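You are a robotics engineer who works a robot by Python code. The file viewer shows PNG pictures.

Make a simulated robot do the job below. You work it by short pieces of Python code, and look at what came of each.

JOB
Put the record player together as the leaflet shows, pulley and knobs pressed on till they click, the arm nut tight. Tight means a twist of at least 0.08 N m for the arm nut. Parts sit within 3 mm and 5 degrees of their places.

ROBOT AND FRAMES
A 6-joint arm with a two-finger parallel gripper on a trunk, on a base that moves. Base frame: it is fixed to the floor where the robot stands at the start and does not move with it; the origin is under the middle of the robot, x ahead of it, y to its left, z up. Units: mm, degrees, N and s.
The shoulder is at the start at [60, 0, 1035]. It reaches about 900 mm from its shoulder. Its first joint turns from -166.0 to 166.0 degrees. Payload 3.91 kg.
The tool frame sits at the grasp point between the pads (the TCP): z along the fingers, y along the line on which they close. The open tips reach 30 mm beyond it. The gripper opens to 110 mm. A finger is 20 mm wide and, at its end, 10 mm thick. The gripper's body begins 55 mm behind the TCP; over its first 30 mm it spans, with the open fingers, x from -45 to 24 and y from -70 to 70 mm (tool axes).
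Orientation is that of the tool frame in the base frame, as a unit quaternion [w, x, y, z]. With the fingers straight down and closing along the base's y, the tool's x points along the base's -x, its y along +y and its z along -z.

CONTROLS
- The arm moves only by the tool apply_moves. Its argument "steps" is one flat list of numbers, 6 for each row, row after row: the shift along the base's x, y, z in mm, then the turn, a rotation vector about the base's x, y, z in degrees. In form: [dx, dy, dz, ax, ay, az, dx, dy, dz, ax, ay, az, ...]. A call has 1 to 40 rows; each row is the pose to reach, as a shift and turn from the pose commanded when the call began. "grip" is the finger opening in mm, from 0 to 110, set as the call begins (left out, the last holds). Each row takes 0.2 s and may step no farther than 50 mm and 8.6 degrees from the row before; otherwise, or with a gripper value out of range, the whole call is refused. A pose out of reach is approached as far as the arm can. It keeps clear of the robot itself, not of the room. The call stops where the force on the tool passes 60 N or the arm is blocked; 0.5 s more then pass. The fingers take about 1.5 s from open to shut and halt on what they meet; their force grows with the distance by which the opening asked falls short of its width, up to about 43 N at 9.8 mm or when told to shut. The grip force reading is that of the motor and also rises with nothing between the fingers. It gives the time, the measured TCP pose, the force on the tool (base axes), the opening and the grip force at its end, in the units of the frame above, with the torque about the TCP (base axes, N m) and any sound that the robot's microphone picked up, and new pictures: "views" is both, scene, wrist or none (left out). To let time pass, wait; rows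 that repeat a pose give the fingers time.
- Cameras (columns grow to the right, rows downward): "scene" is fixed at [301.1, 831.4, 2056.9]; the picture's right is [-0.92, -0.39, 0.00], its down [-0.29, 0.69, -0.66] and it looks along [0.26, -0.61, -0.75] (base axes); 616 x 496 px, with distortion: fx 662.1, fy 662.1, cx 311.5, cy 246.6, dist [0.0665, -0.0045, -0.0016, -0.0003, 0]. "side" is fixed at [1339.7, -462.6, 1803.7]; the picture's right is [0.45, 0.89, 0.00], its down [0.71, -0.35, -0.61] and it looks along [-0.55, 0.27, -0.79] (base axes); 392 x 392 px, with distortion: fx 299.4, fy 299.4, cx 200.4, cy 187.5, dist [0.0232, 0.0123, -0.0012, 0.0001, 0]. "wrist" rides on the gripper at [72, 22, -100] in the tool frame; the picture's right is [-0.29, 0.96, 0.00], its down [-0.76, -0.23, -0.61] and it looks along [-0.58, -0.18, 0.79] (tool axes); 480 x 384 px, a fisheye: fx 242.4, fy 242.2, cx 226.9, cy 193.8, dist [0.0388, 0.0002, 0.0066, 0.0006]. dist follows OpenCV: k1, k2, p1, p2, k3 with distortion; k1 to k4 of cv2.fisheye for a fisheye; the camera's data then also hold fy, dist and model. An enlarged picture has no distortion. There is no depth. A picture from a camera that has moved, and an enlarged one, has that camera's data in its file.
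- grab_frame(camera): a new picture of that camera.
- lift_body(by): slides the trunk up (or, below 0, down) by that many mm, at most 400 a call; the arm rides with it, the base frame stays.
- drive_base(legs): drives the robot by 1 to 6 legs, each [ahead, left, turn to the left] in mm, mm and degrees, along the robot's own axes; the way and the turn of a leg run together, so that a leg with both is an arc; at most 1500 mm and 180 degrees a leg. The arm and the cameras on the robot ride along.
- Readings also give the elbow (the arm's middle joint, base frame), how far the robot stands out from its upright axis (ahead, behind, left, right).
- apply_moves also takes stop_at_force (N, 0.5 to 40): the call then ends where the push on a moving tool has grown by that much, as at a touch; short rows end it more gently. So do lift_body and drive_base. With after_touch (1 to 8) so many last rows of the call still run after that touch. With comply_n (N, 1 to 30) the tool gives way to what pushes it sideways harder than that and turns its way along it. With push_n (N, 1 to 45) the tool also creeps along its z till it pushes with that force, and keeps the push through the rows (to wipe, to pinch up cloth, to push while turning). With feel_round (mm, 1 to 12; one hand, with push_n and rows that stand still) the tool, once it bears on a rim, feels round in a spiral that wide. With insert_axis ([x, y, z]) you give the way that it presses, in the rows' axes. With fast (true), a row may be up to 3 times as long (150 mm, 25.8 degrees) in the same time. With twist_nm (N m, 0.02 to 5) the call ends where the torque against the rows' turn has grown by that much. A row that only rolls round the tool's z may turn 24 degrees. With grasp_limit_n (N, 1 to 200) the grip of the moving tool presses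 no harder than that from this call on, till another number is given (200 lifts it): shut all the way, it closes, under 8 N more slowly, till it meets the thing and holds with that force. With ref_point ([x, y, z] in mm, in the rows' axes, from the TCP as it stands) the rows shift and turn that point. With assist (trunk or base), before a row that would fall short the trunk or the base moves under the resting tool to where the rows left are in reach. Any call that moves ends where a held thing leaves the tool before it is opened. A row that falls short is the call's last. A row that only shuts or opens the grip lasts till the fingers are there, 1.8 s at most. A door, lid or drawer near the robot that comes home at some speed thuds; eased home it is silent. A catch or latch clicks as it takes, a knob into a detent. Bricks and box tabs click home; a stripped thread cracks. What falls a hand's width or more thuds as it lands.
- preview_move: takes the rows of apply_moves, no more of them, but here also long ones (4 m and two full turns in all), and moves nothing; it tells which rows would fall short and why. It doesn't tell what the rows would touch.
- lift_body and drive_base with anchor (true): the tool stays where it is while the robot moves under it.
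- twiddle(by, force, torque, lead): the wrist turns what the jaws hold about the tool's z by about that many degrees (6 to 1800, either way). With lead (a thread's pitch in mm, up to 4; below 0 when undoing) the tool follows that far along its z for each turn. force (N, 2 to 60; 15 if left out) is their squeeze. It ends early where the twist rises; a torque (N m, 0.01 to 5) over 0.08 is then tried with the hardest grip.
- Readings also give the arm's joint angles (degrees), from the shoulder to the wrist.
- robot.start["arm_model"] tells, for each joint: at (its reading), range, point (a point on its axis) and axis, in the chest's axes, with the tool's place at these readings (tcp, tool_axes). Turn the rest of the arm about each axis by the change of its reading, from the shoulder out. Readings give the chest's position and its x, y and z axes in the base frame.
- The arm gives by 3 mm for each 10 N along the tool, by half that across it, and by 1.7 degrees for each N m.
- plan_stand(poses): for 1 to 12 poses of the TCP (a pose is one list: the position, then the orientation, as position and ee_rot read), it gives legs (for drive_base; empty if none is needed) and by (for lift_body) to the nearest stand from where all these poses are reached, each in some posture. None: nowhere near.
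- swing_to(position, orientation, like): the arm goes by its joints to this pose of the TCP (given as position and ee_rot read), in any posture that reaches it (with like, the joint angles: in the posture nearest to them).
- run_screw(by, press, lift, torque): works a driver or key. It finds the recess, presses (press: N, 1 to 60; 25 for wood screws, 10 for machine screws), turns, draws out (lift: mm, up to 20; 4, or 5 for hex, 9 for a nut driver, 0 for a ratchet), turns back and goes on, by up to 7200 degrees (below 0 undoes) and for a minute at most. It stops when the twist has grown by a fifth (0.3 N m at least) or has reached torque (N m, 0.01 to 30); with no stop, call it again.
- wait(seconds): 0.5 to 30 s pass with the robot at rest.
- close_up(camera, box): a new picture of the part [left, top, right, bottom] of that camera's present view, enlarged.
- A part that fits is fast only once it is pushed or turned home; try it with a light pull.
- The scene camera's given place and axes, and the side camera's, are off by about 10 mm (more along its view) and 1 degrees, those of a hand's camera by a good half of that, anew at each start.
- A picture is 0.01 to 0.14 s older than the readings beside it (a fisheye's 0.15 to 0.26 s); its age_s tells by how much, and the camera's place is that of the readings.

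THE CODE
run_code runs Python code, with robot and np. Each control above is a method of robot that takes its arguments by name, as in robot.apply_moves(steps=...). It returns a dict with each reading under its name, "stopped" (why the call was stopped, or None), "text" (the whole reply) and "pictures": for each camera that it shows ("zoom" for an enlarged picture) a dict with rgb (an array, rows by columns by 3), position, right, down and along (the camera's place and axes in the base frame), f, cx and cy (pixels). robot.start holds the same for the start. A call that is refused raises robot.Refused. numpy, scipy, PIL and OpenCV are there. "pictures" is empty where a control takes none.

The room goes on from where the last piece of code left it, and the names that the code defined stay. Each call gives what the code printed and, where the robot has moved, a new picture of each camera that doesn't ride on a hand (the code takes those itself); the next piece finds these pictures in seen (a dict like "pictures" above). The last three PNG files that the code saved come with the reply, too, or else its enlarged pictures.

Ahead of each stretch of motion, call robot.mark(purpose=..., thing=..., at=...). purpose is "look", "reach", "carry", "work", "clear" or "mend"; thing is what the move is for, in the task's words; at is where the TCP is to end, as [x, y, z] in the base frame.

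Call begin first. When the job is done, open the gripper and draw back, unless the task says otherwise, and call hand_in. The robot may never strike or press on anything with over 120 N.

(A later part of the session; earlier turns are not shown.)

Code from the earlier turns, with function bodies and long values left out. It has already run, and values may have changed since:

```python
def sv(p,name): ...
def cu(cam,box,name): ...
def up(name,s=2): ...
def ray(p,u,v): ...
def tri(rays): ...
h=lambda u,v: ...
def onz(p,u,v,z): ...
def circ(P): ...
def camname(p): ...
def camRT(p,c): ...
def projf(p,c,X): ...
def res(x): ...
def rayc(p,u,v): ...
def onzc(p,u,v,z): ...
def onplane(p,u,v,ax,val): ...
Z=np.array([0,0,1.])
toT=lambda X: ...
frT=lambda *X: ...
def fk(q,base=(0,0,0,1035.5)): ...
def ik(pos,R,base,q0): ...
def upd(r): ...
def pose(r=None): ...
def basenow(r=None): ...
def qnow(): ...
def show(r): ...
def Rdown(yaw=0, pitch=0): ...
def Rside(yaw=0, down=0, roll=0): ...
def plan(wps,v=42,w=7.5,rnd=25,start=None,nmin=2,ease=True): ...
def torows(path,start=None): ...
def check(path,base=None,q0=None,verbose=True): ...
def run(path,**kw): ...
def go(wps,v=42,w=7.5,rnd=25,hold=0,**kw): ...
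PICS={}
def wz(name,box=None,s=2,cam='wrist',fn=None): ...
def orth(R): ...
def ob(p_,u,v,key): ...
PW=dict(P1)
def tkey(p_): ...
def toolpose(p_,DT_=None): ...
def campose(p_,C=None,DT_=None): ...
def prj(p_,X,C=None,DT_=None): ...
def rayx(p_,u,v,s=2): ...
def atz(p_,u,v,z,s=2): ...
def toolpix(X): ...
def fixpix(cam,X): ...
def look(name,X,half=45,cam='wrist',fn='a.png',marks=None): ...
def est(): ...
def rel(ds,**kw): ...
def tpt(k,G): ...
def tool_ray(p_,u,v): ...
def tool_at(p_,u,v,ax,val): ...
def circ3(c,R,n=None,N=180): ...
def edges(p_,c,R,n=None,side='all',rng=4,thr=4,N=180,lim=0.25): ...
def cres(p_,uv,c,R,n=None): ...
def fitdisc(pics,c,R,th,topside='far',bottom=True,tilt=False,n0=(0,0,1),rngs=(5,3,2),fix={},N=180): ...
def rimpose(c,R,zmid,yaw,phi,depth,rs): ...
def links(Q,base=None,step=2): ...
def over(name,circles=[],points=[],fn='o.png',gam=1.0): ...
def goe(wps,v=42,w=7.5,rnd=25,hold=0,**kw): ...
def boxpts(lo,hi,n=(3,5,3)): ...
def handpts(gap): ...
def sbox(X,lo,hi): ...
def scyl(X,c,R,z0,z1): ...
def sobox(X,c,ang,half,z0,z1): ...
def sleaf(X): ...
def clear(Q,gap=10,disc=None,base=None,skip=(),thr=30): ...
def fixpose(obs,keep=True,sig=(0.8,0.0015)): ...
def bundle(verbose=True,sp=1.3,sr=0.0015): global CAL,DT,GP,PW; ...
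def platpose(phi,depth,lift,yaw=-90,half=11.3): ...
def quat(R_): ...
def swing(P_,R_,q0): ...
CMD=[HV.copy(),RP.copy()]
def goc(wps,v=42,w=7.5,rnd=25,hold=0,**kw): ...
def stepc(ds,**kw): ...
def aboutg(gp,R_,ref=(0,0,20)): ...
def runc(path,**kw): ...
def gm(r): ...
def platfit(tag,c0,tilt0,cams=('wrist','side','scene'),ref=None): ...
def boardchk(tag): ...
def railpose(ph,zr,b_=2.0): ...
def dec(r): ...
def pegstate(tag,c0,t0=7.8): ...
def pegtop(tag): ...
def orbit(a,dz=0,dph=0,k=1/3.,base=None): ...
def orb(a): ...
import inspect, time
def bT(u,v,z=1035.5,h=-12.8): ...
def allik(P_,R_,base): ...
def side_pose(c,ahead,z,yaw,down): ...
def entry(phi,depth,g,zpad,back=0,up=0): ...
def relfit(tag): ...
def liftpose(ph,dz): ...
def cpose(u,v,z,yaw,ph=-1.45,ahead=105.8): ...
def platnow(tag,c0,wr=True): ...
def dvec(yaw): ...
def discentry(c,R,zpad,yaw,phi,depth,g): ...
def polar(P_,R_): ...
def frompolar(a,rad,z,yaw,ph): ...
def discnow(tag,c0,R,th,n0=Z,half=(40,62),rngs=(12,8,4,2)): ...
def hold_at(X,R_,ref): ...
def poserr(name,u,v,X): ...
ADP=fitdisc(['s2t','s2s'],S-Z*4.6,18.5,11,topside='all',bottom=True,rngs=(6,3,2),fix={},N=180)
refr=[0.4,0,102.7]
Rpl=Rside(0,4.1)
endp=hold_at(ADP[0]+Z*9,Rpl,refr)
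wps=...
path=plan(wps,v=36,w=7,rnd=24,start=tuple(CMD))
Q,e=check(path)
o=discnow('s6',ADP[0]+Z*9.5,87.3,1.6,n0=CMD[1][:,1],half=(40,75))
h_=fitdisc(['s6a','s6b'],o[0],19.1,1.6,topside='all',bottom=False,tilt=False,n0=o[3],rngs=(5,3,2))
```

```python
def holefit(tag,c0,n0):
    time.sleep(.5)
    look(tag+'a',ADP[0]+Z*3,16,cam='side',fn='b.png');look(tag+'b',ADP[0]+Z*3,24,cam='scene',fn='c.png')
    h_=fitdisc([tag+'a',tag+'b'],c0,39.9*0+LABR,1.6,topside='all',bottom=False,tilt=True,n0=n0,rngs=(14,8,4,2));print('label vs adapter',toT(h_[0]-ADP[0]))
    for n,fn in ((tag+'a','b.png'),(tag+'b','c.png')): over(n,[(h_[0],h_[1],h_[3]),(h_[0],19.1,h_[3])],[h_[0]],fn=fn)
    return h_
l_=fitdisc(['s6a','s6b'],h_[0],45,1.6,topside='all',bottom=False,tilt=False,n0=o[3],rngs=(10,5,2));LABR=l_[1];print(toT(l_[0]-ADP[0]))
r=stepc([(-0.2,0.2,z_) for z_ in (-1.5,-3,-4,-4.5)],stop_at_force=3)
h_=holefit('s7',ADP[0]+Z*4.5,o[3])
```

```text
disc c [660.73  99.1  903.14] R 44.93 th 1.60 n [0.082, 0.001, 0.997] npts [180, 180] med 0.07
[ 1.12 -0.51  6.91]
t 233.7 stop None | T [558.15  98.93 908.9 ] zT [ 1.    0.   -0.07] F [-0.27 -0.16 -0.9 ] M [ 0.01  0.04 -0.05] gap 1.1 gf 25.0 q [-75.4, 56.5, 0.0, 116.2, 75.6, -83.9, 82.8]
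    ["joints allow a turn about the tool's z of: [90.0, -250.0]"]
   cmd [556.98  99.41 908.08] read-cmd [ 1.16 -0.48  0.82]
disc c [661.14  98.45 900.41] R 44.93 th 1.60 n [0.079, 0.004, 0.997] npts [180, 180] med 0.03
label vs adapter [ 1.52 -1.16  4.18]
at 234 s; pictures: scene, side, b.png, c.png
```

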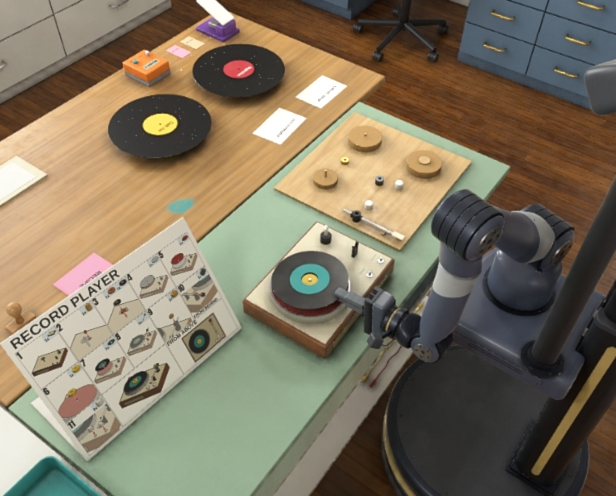

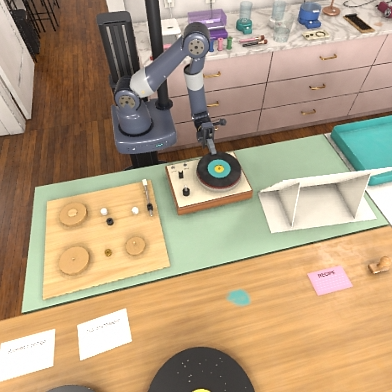

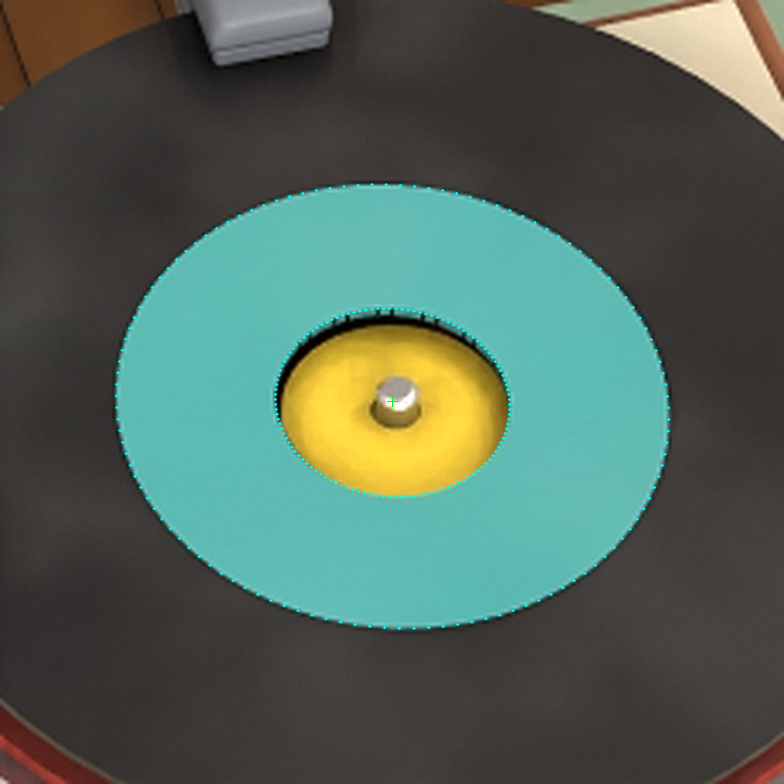

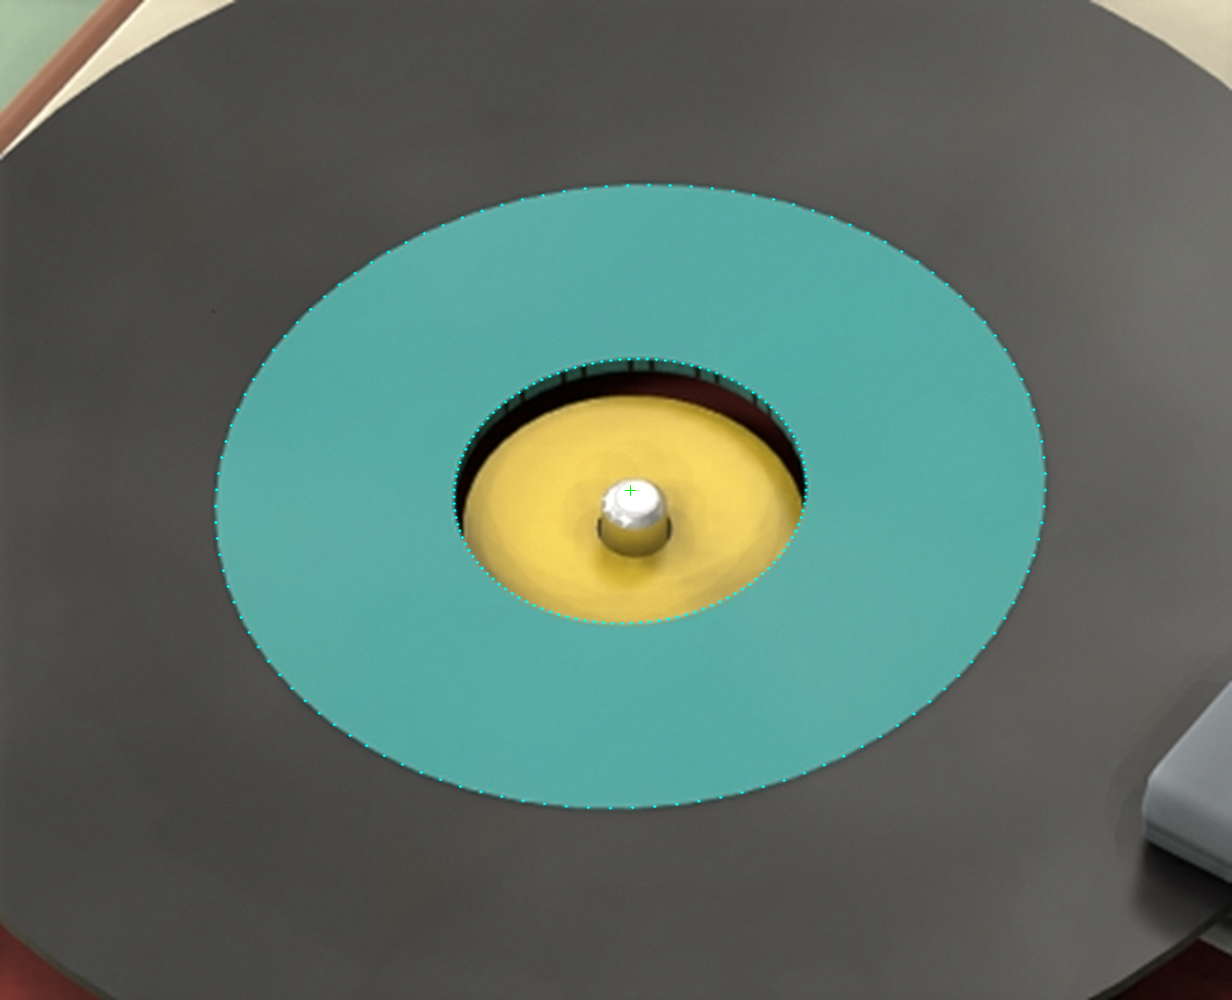

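```python
r=stepc([(-0.9,0.7,0),(-1.35,1.1,-0.2),(-1.35,1.1,-1.2),(-1.35,1.1,-2.5),(-1.35,1.1,-4),(-1.35,1.1,-5.2)],stop_at_force=2.8)
h_=holefit('s8',ADP[0]+Z*(4.2-908.08+CMD[0][2]),h_[3])
look('s8',ADP[0]-dvec(0)*50,70,fn='a.png')
```

```text
t 235.3 stop None | T [555.97  99.07 903.  ] zT [ 1.   -0.   -0.07] F [ 0.05  0.73 -0.2 ] M [ 0.02  0.04 -0.01] gap 1.1 gf 24.8 q [-75.9, 57.5, 0.0, 115.4, 76.5, -84.1, 82.9]
    ["joints allow a turn about the tool's z of: [90.0, -250.0]"]
   cmd [555.63 100.51 902.88] read-cmd [ 0.33 -1.44  0.12]
disc c [659.59  99.01 896.09] R 44.94 th 1.60 n [0.075, 0.004, 0.997] npts [180, 180] med 0.03
label vs adapter [-0.03 -0.6  -0.14]
at 235 s; pictures: scene, side, b.png, c.png, a.png
```

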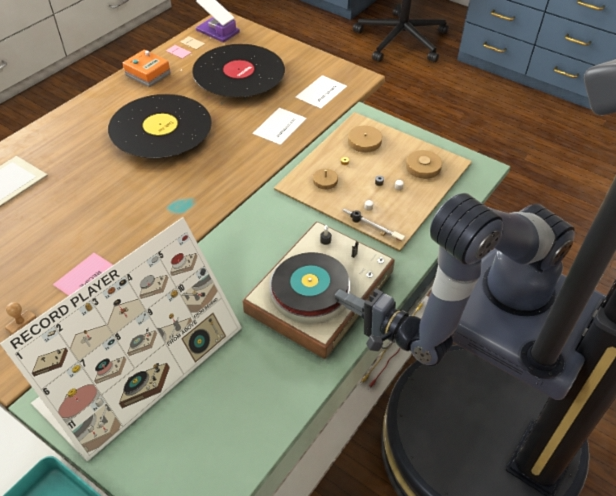

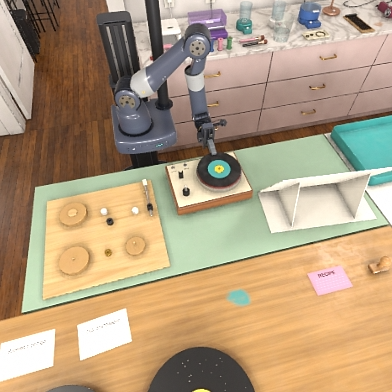

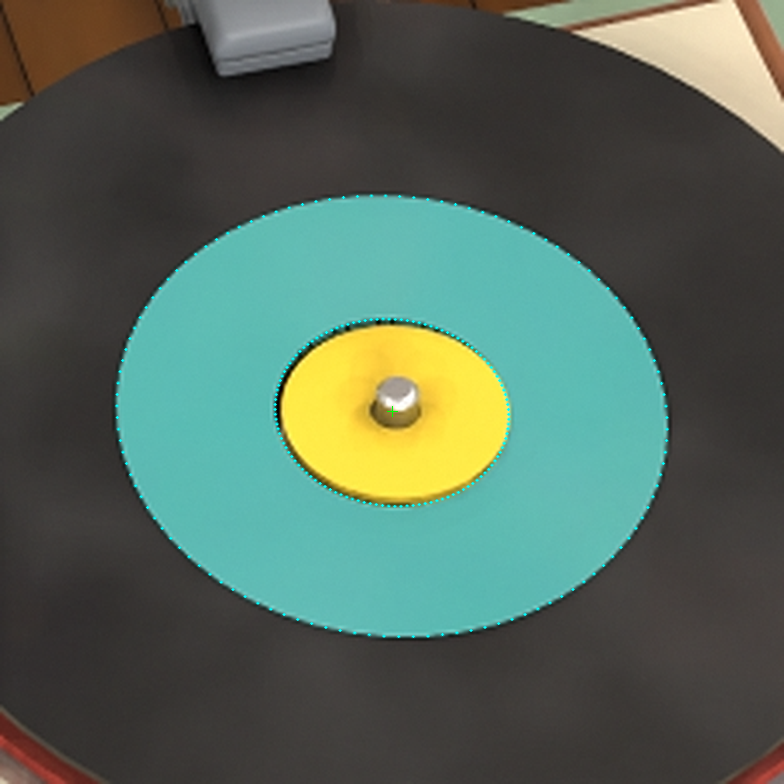

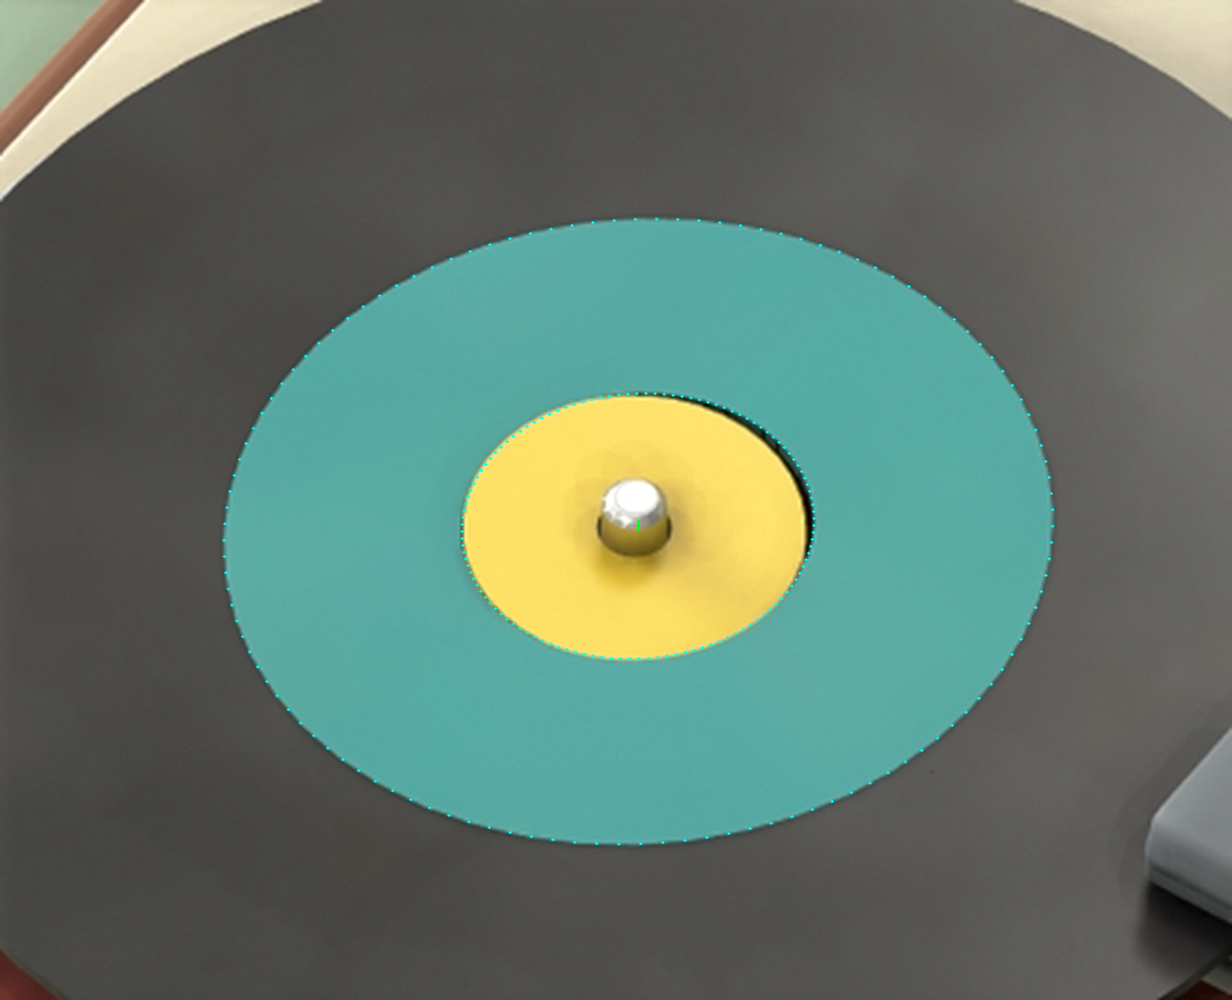

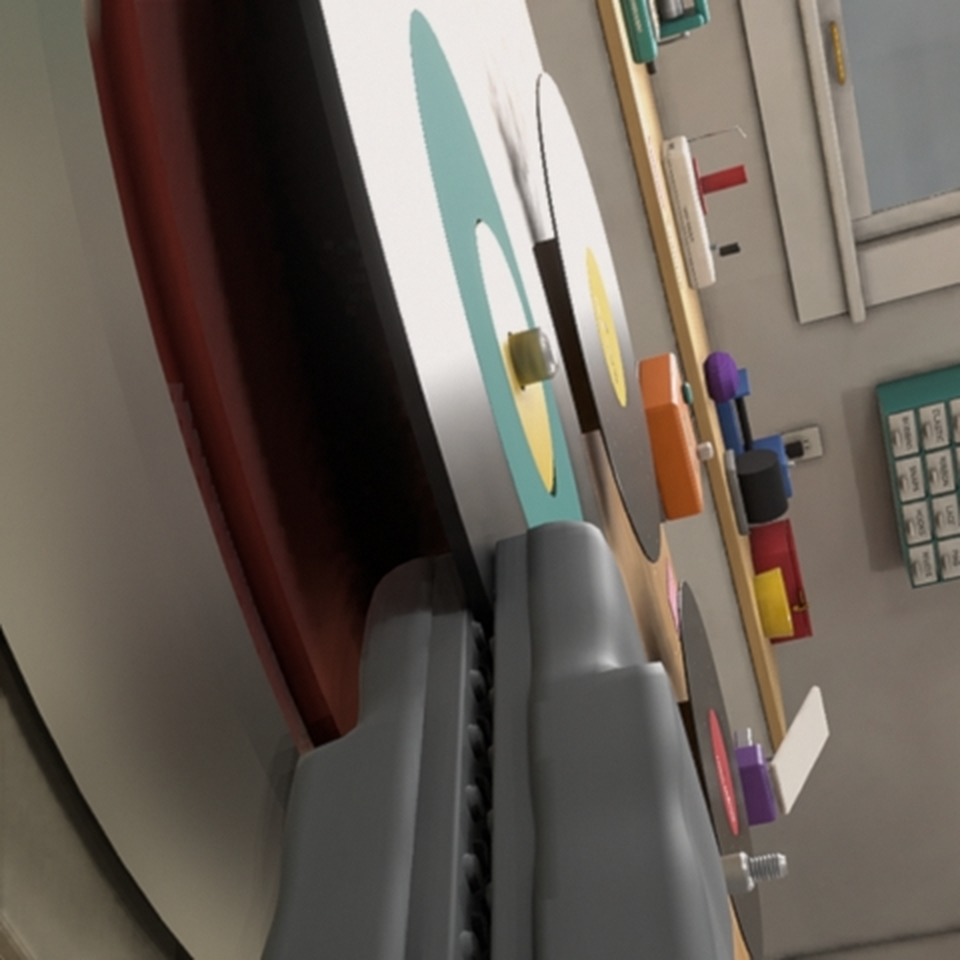

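```python
robot.mark(purpose='clear',thing='record',at=[float(a) for a in CMD[0]+frT(-30,0,10)])
r=stepc([(0,0.2,-0.7),(0,0.2,-0.7),(0,0.2,-0.7),(-3,0.2,-0.7),(-8,0.2,-0.7),(-13,0.2,-0.7),(-18,0.2,-0.7),(-24,0,1),(-30,0,10)],grip=6)
h_=holefit('s9',ADP[0]-Z*8.8,Z)
look('t1s',frT(660,-125,850),62,cam='scene',fn='a.png')
look('t1t',frT(670,-125,850),36,cam='side',fn='b.png')
```

```text
t 237.8 stop None | T [525.14  99.6  912.2 ] zT [ 1.   -0.   -0.07] F [-0.29 -1.5   0.9 ] M [ 0.03 -0.01  0.  ] gap 6.1 gf 0.1 q [-81.7, 55.7, 0.0, 116.9, 82.2, -84.8, 82.4]
    ["joints allow a turn about the tool's z of: [90.0, -250.0]"]
   cmd [525.63 100.51 912.88] read-cmd [-0.49 -0.91 -0.68]
disc c [658.33  99.43 887.03] R 44.93 th 1.60 n [0.002, -0.0, 1.0] npts [180, 180] med 0.03
label vs adapter [-1.29 -0.18 -9.2 ]
at 238 s; pictures: scene, side, c.png, a.png, b.png
```

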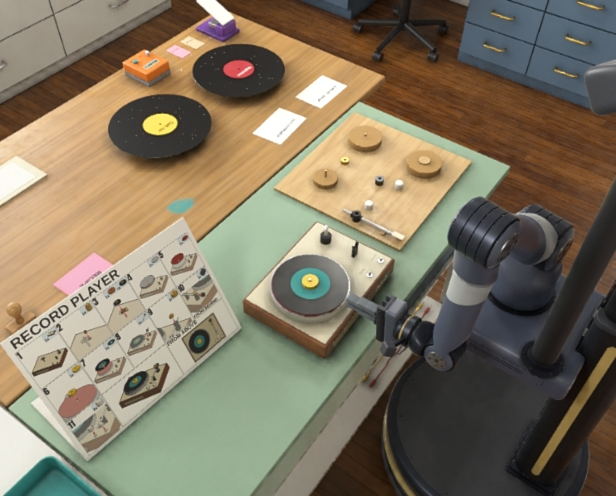

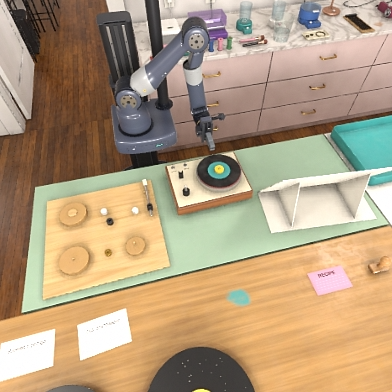

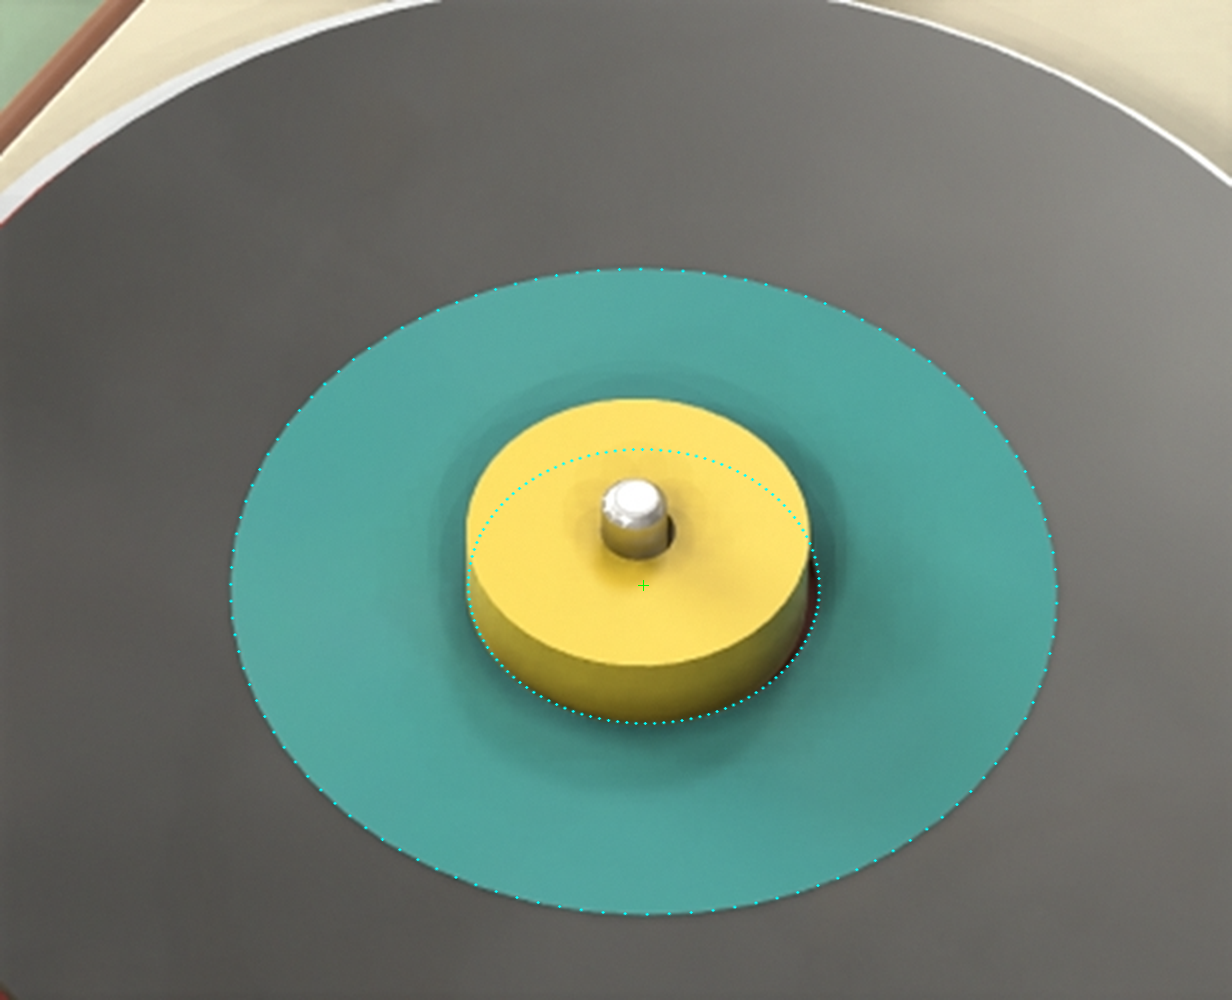

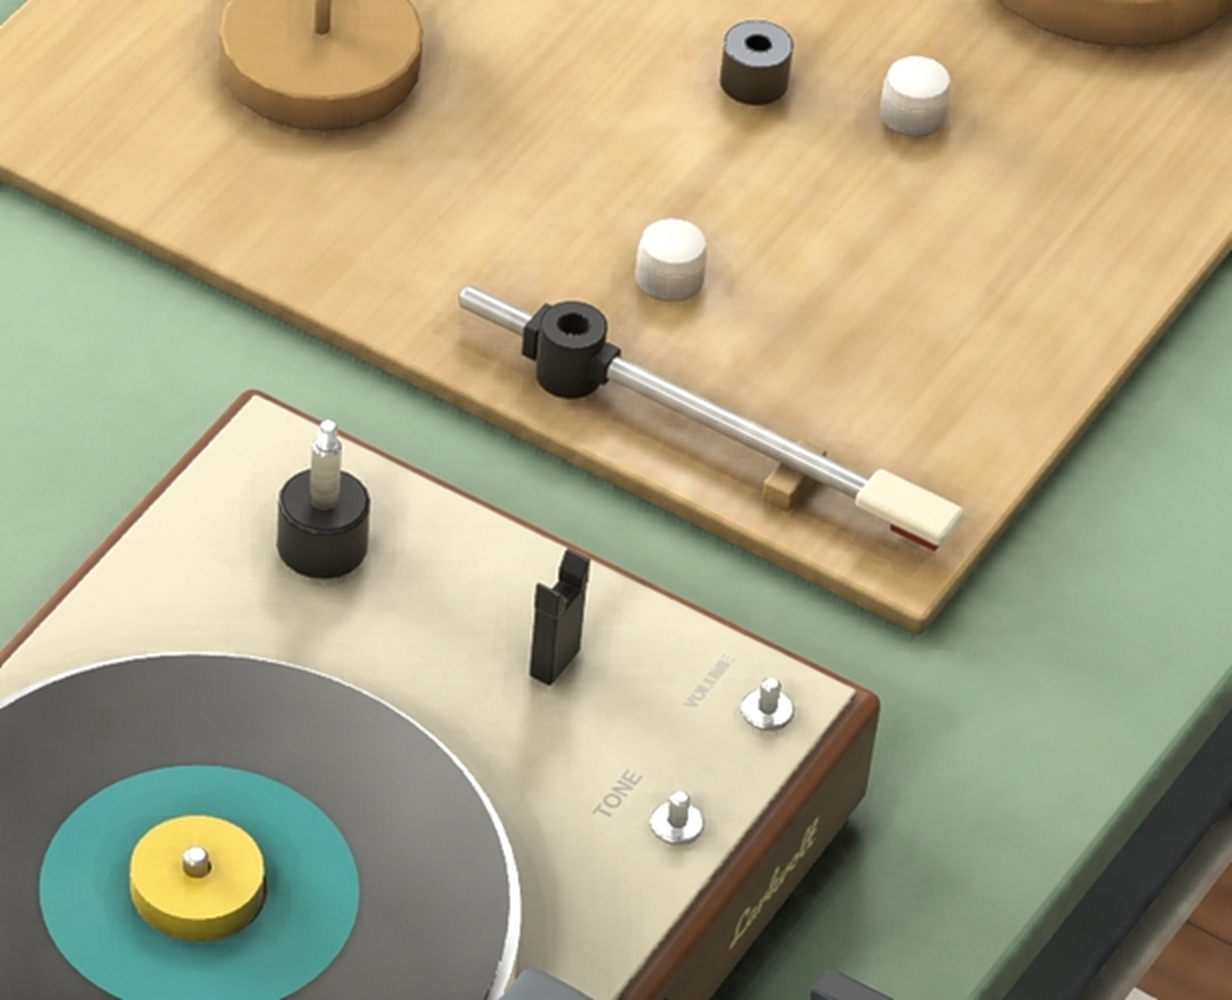

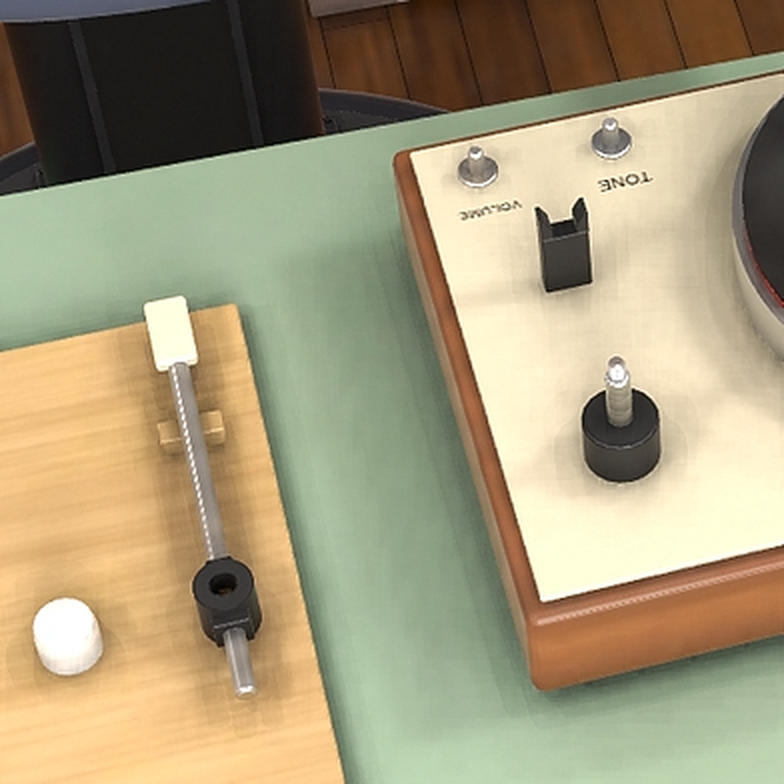

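```python
RECP=h_
look('t2s',frT(690,-52,890),28,cam='scene',fn='a.png')
look('t2t',frT(680,-52,890),18,cam='side',fn='b.png')
wz('leaf',[110,245,250,385],cam='scene',fn='c.png')
```

```text
at 238 s; pictures: a.png, b.png, c.png
```

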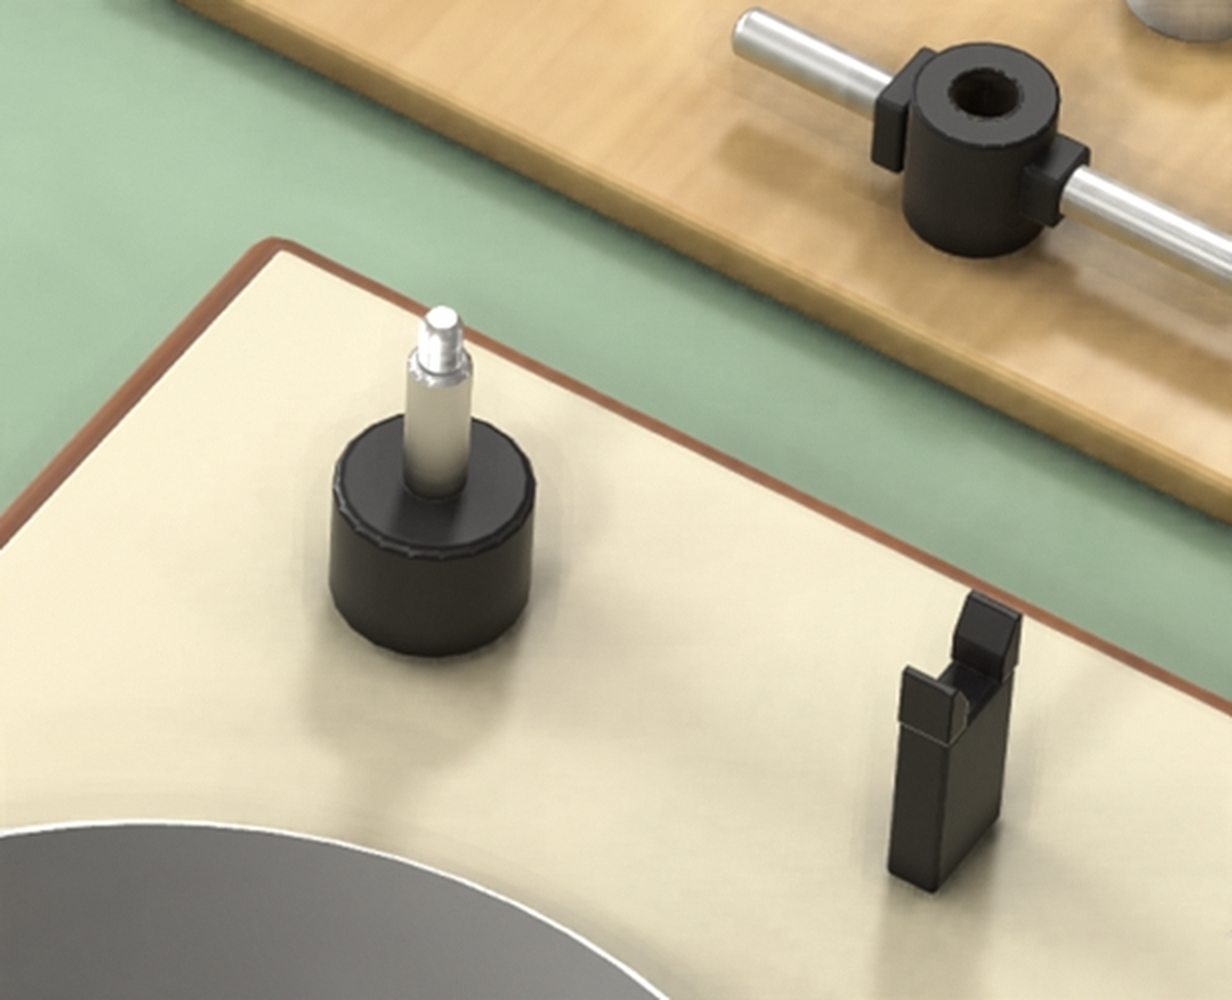

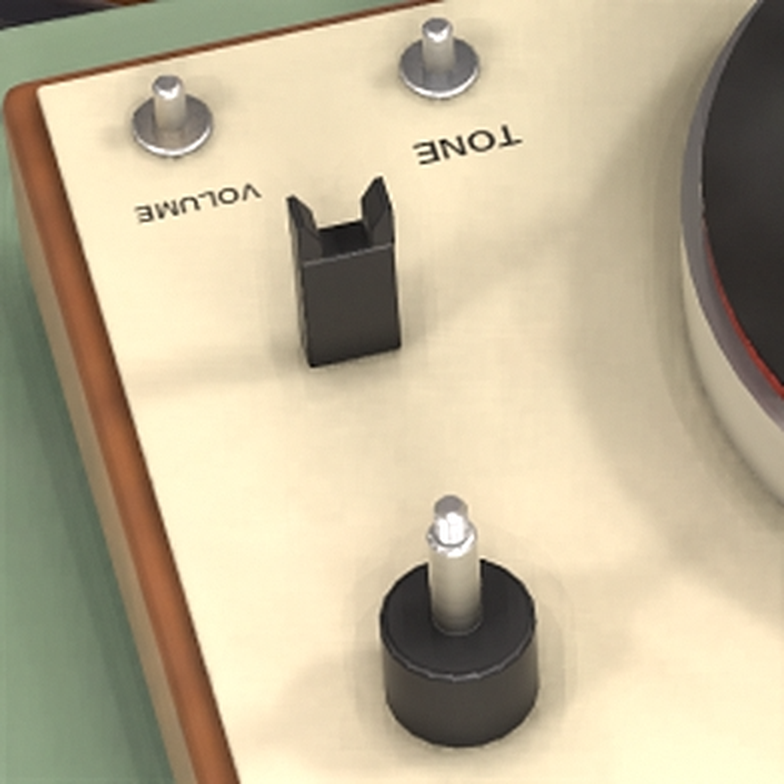

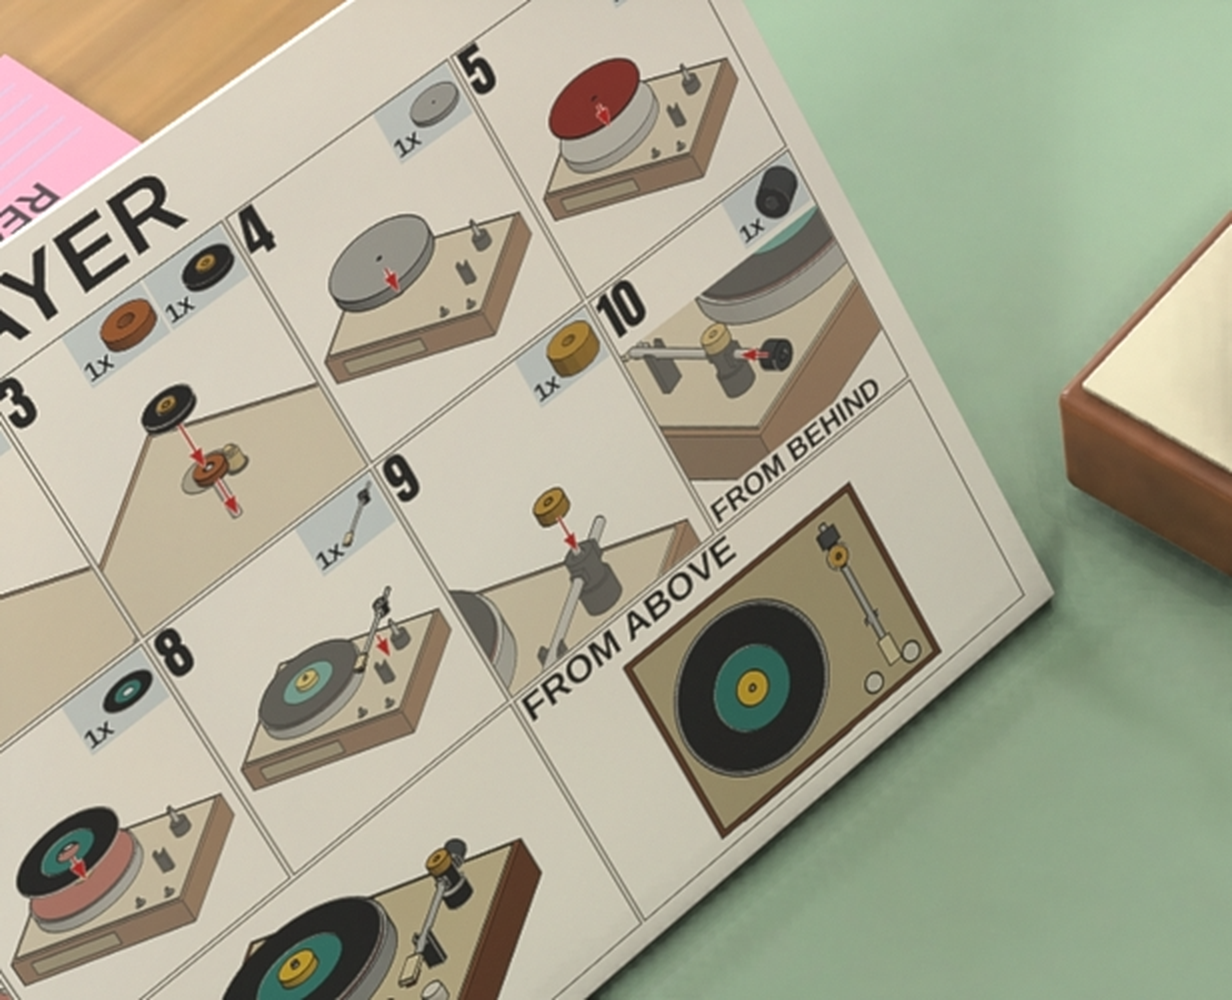

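```python
look('t3s',frT(675,-200,825),32,cam='scene',fn='a.png')
look('t3t',frT(675,-200,825),21,cam='side',fn='b.png')
wz('leaf2',[20,330,180,470],cam='scene',fn='c.png')
```

```text
at 238 s; pictures: a.png, b.png, c.png
```

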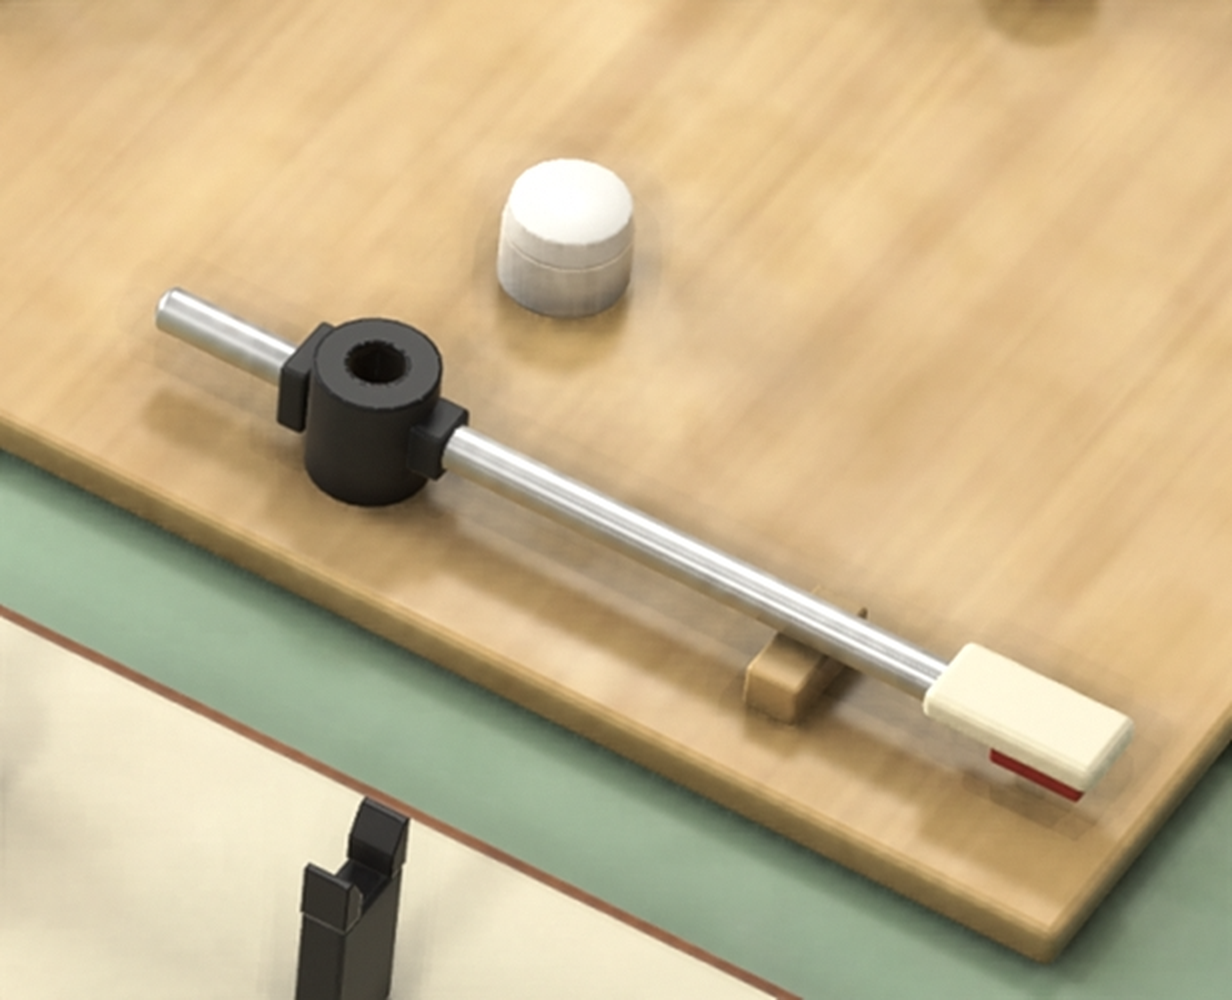

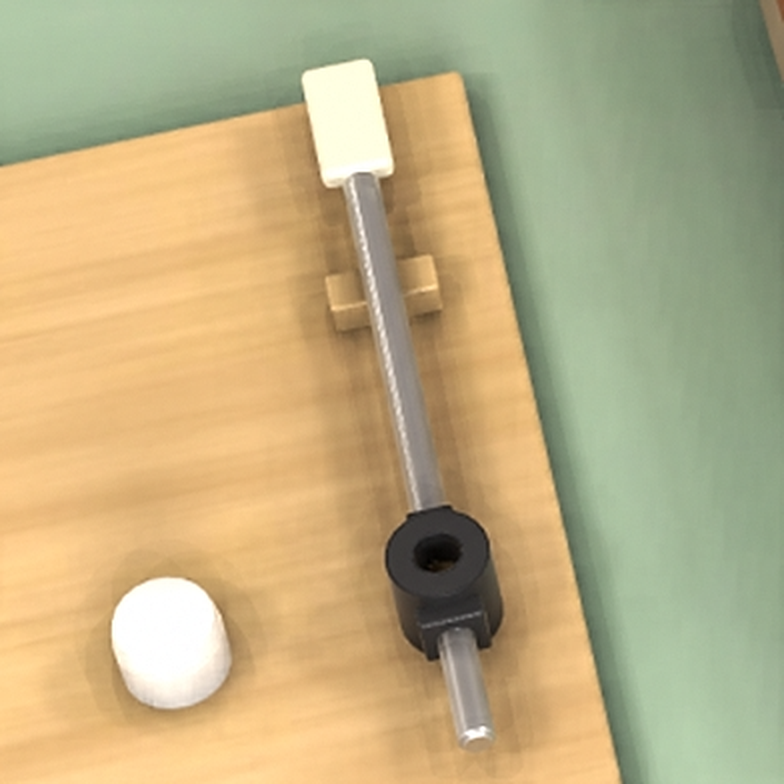

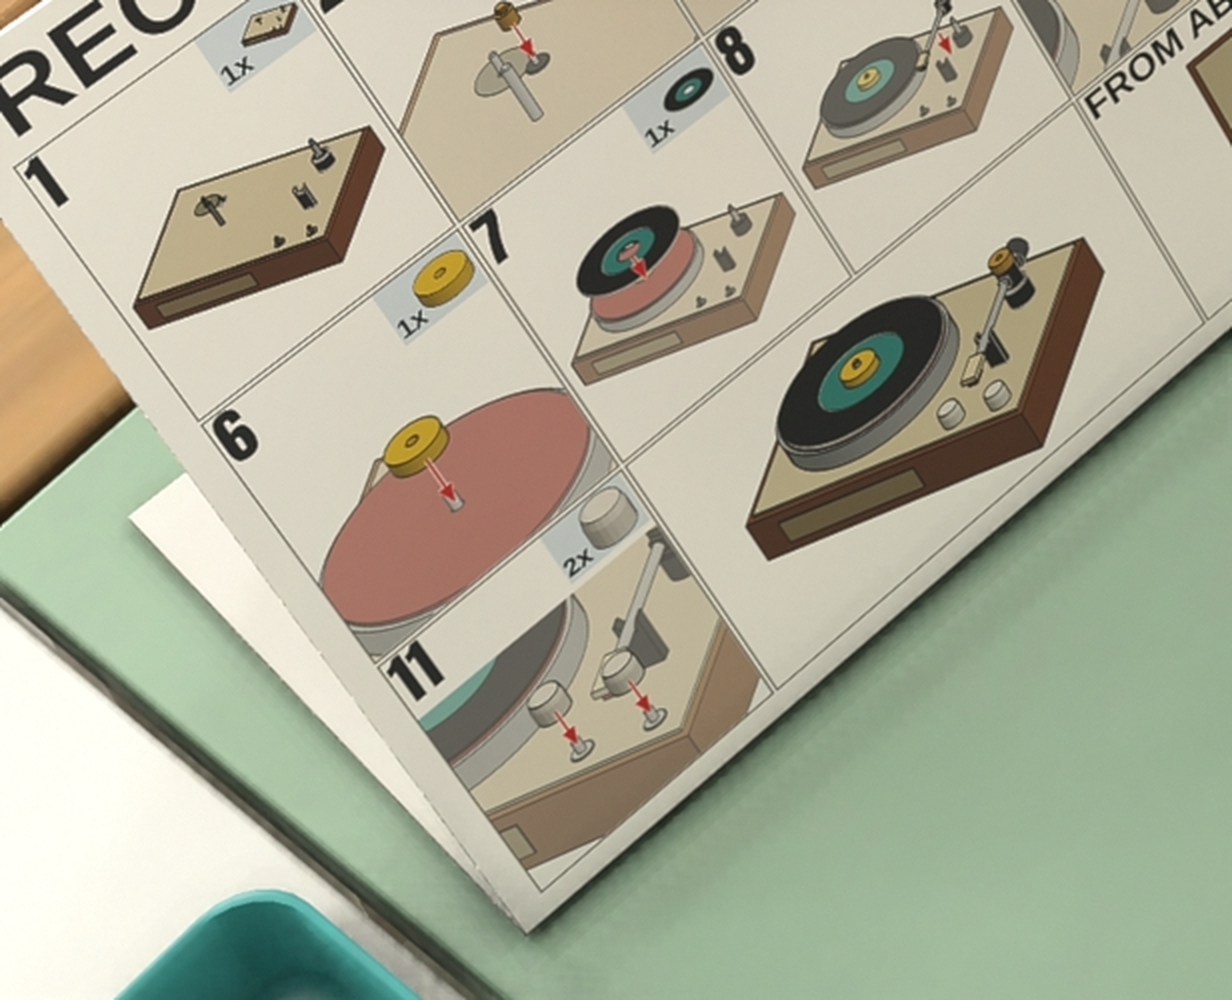

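```python
def T2(a,ua,va,b,ub,vb,name=None):
    X,e=tri([rayx(PICS[a],ua,va),rayx(PICS[b],ub,vb)]);print(name,toT(X),round(float(e[0]),2))
    if name: PW[name]=X
    return X
T2('t3s',377,363,'t3t',438,553,'hub2');T2('t3s',166,308,'t3t',477,741,'tail2')
T2('t3s',971,644,'t3t',325,180,'h1');T2('t3s',1131,719,'t3t',303,73,'h2');T2('t3s',1086,775,'t3t',372,59,'h3');T2('t3s',926,697,'t3t',393,167,'h4')
T2('t2s',442,317,'t2t',450,506,'post2')
PB=fitdisc(['t2s','t2t'],frT(720,-50.4,877),15,20,topside='all',bottom=True,rngs=(8,4,2))
HB=fitdisc(['t3s','t3t'],PW['hub2'],11,24,topside='all',bottom=True,rngs=(6,3,2))
HH=fitdisc(['t3s','t3t'],PW['hub2'],5,24,topside='all',bottom=False,rngs=(3,2,2))
T2('t2s',1021,615,'t2t',289,196,'rest_a');T2('t2s',953,688,'t2t',382,177,'rest_b');T2('t2s',890,873,'t2t',401,348,'rest_c')
for uv in ((934,892),(999,820)): print(toT(atz(PICS['t2s'],*uv,857.2)))
for uv in ((310,366),(401,348)): print(toT(atz(PICS['t2t'],*uv,857.2)))
look('t4s',frT(575,-49,868),20,cam='scene',fn='c.png');look('t4t',frT(575,-49,868),14,cam='side',fn='b.png')
over('t2s',[(PB[0],PB[1],Z),(PB[0]-Z*PB[2],PB[1],Z),(PB[0],4.6,Z),(PB[0]+Z*24,4.6,Z)],[PW['post2']],fn='a.png')
```

```text
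hub2 [ 723.02 -198.3   832.22] 0.02
tail2 [ 764.03 -197.42  821.53] 0.22
h1 [ 612.8  -208.58  824.91] 0.19
h2 [ 582.56 -209.05  826.14] 0.11
h3 [ 582.18 -193.66  826.19] 0.1
h4 [ 612.65 -193.68  824.91] 0.43
post2 [719.92 -50.25 911.01] 0.05
disc c [719.69 -50.17 878.53] R 13.68 th 20.43 n [-0.0, -0.0, 1.0] npts [138, 151, 75, 75] med 0.08
disc c [ 722.97 -198.46  832.42] R 10.79 th 23.73 n [0.0, -0.0, 1.0] npts [163, 148, 76, 58] med 0.13
disc c [ 723.08 -198.33  832.41] R 5.00 th 24.00 n [-0.0, 0.0, 1.0] npts [170, 174] med 0.11
rest_a [633.23 -61.58 898.54] 0.07
rest_b [633.18 -44.48 899.13] 0.22
rest_c [639.82 -44.23 857.59] 0.12
[633.29 -45.36 857.2 ]
[633.32 -61.43 857.2 ]
[639.68 -61.48 857.2 ]
[639.6 -44.1 857.2]
at 238 s; pictures: c.png, b.png, a.png
```

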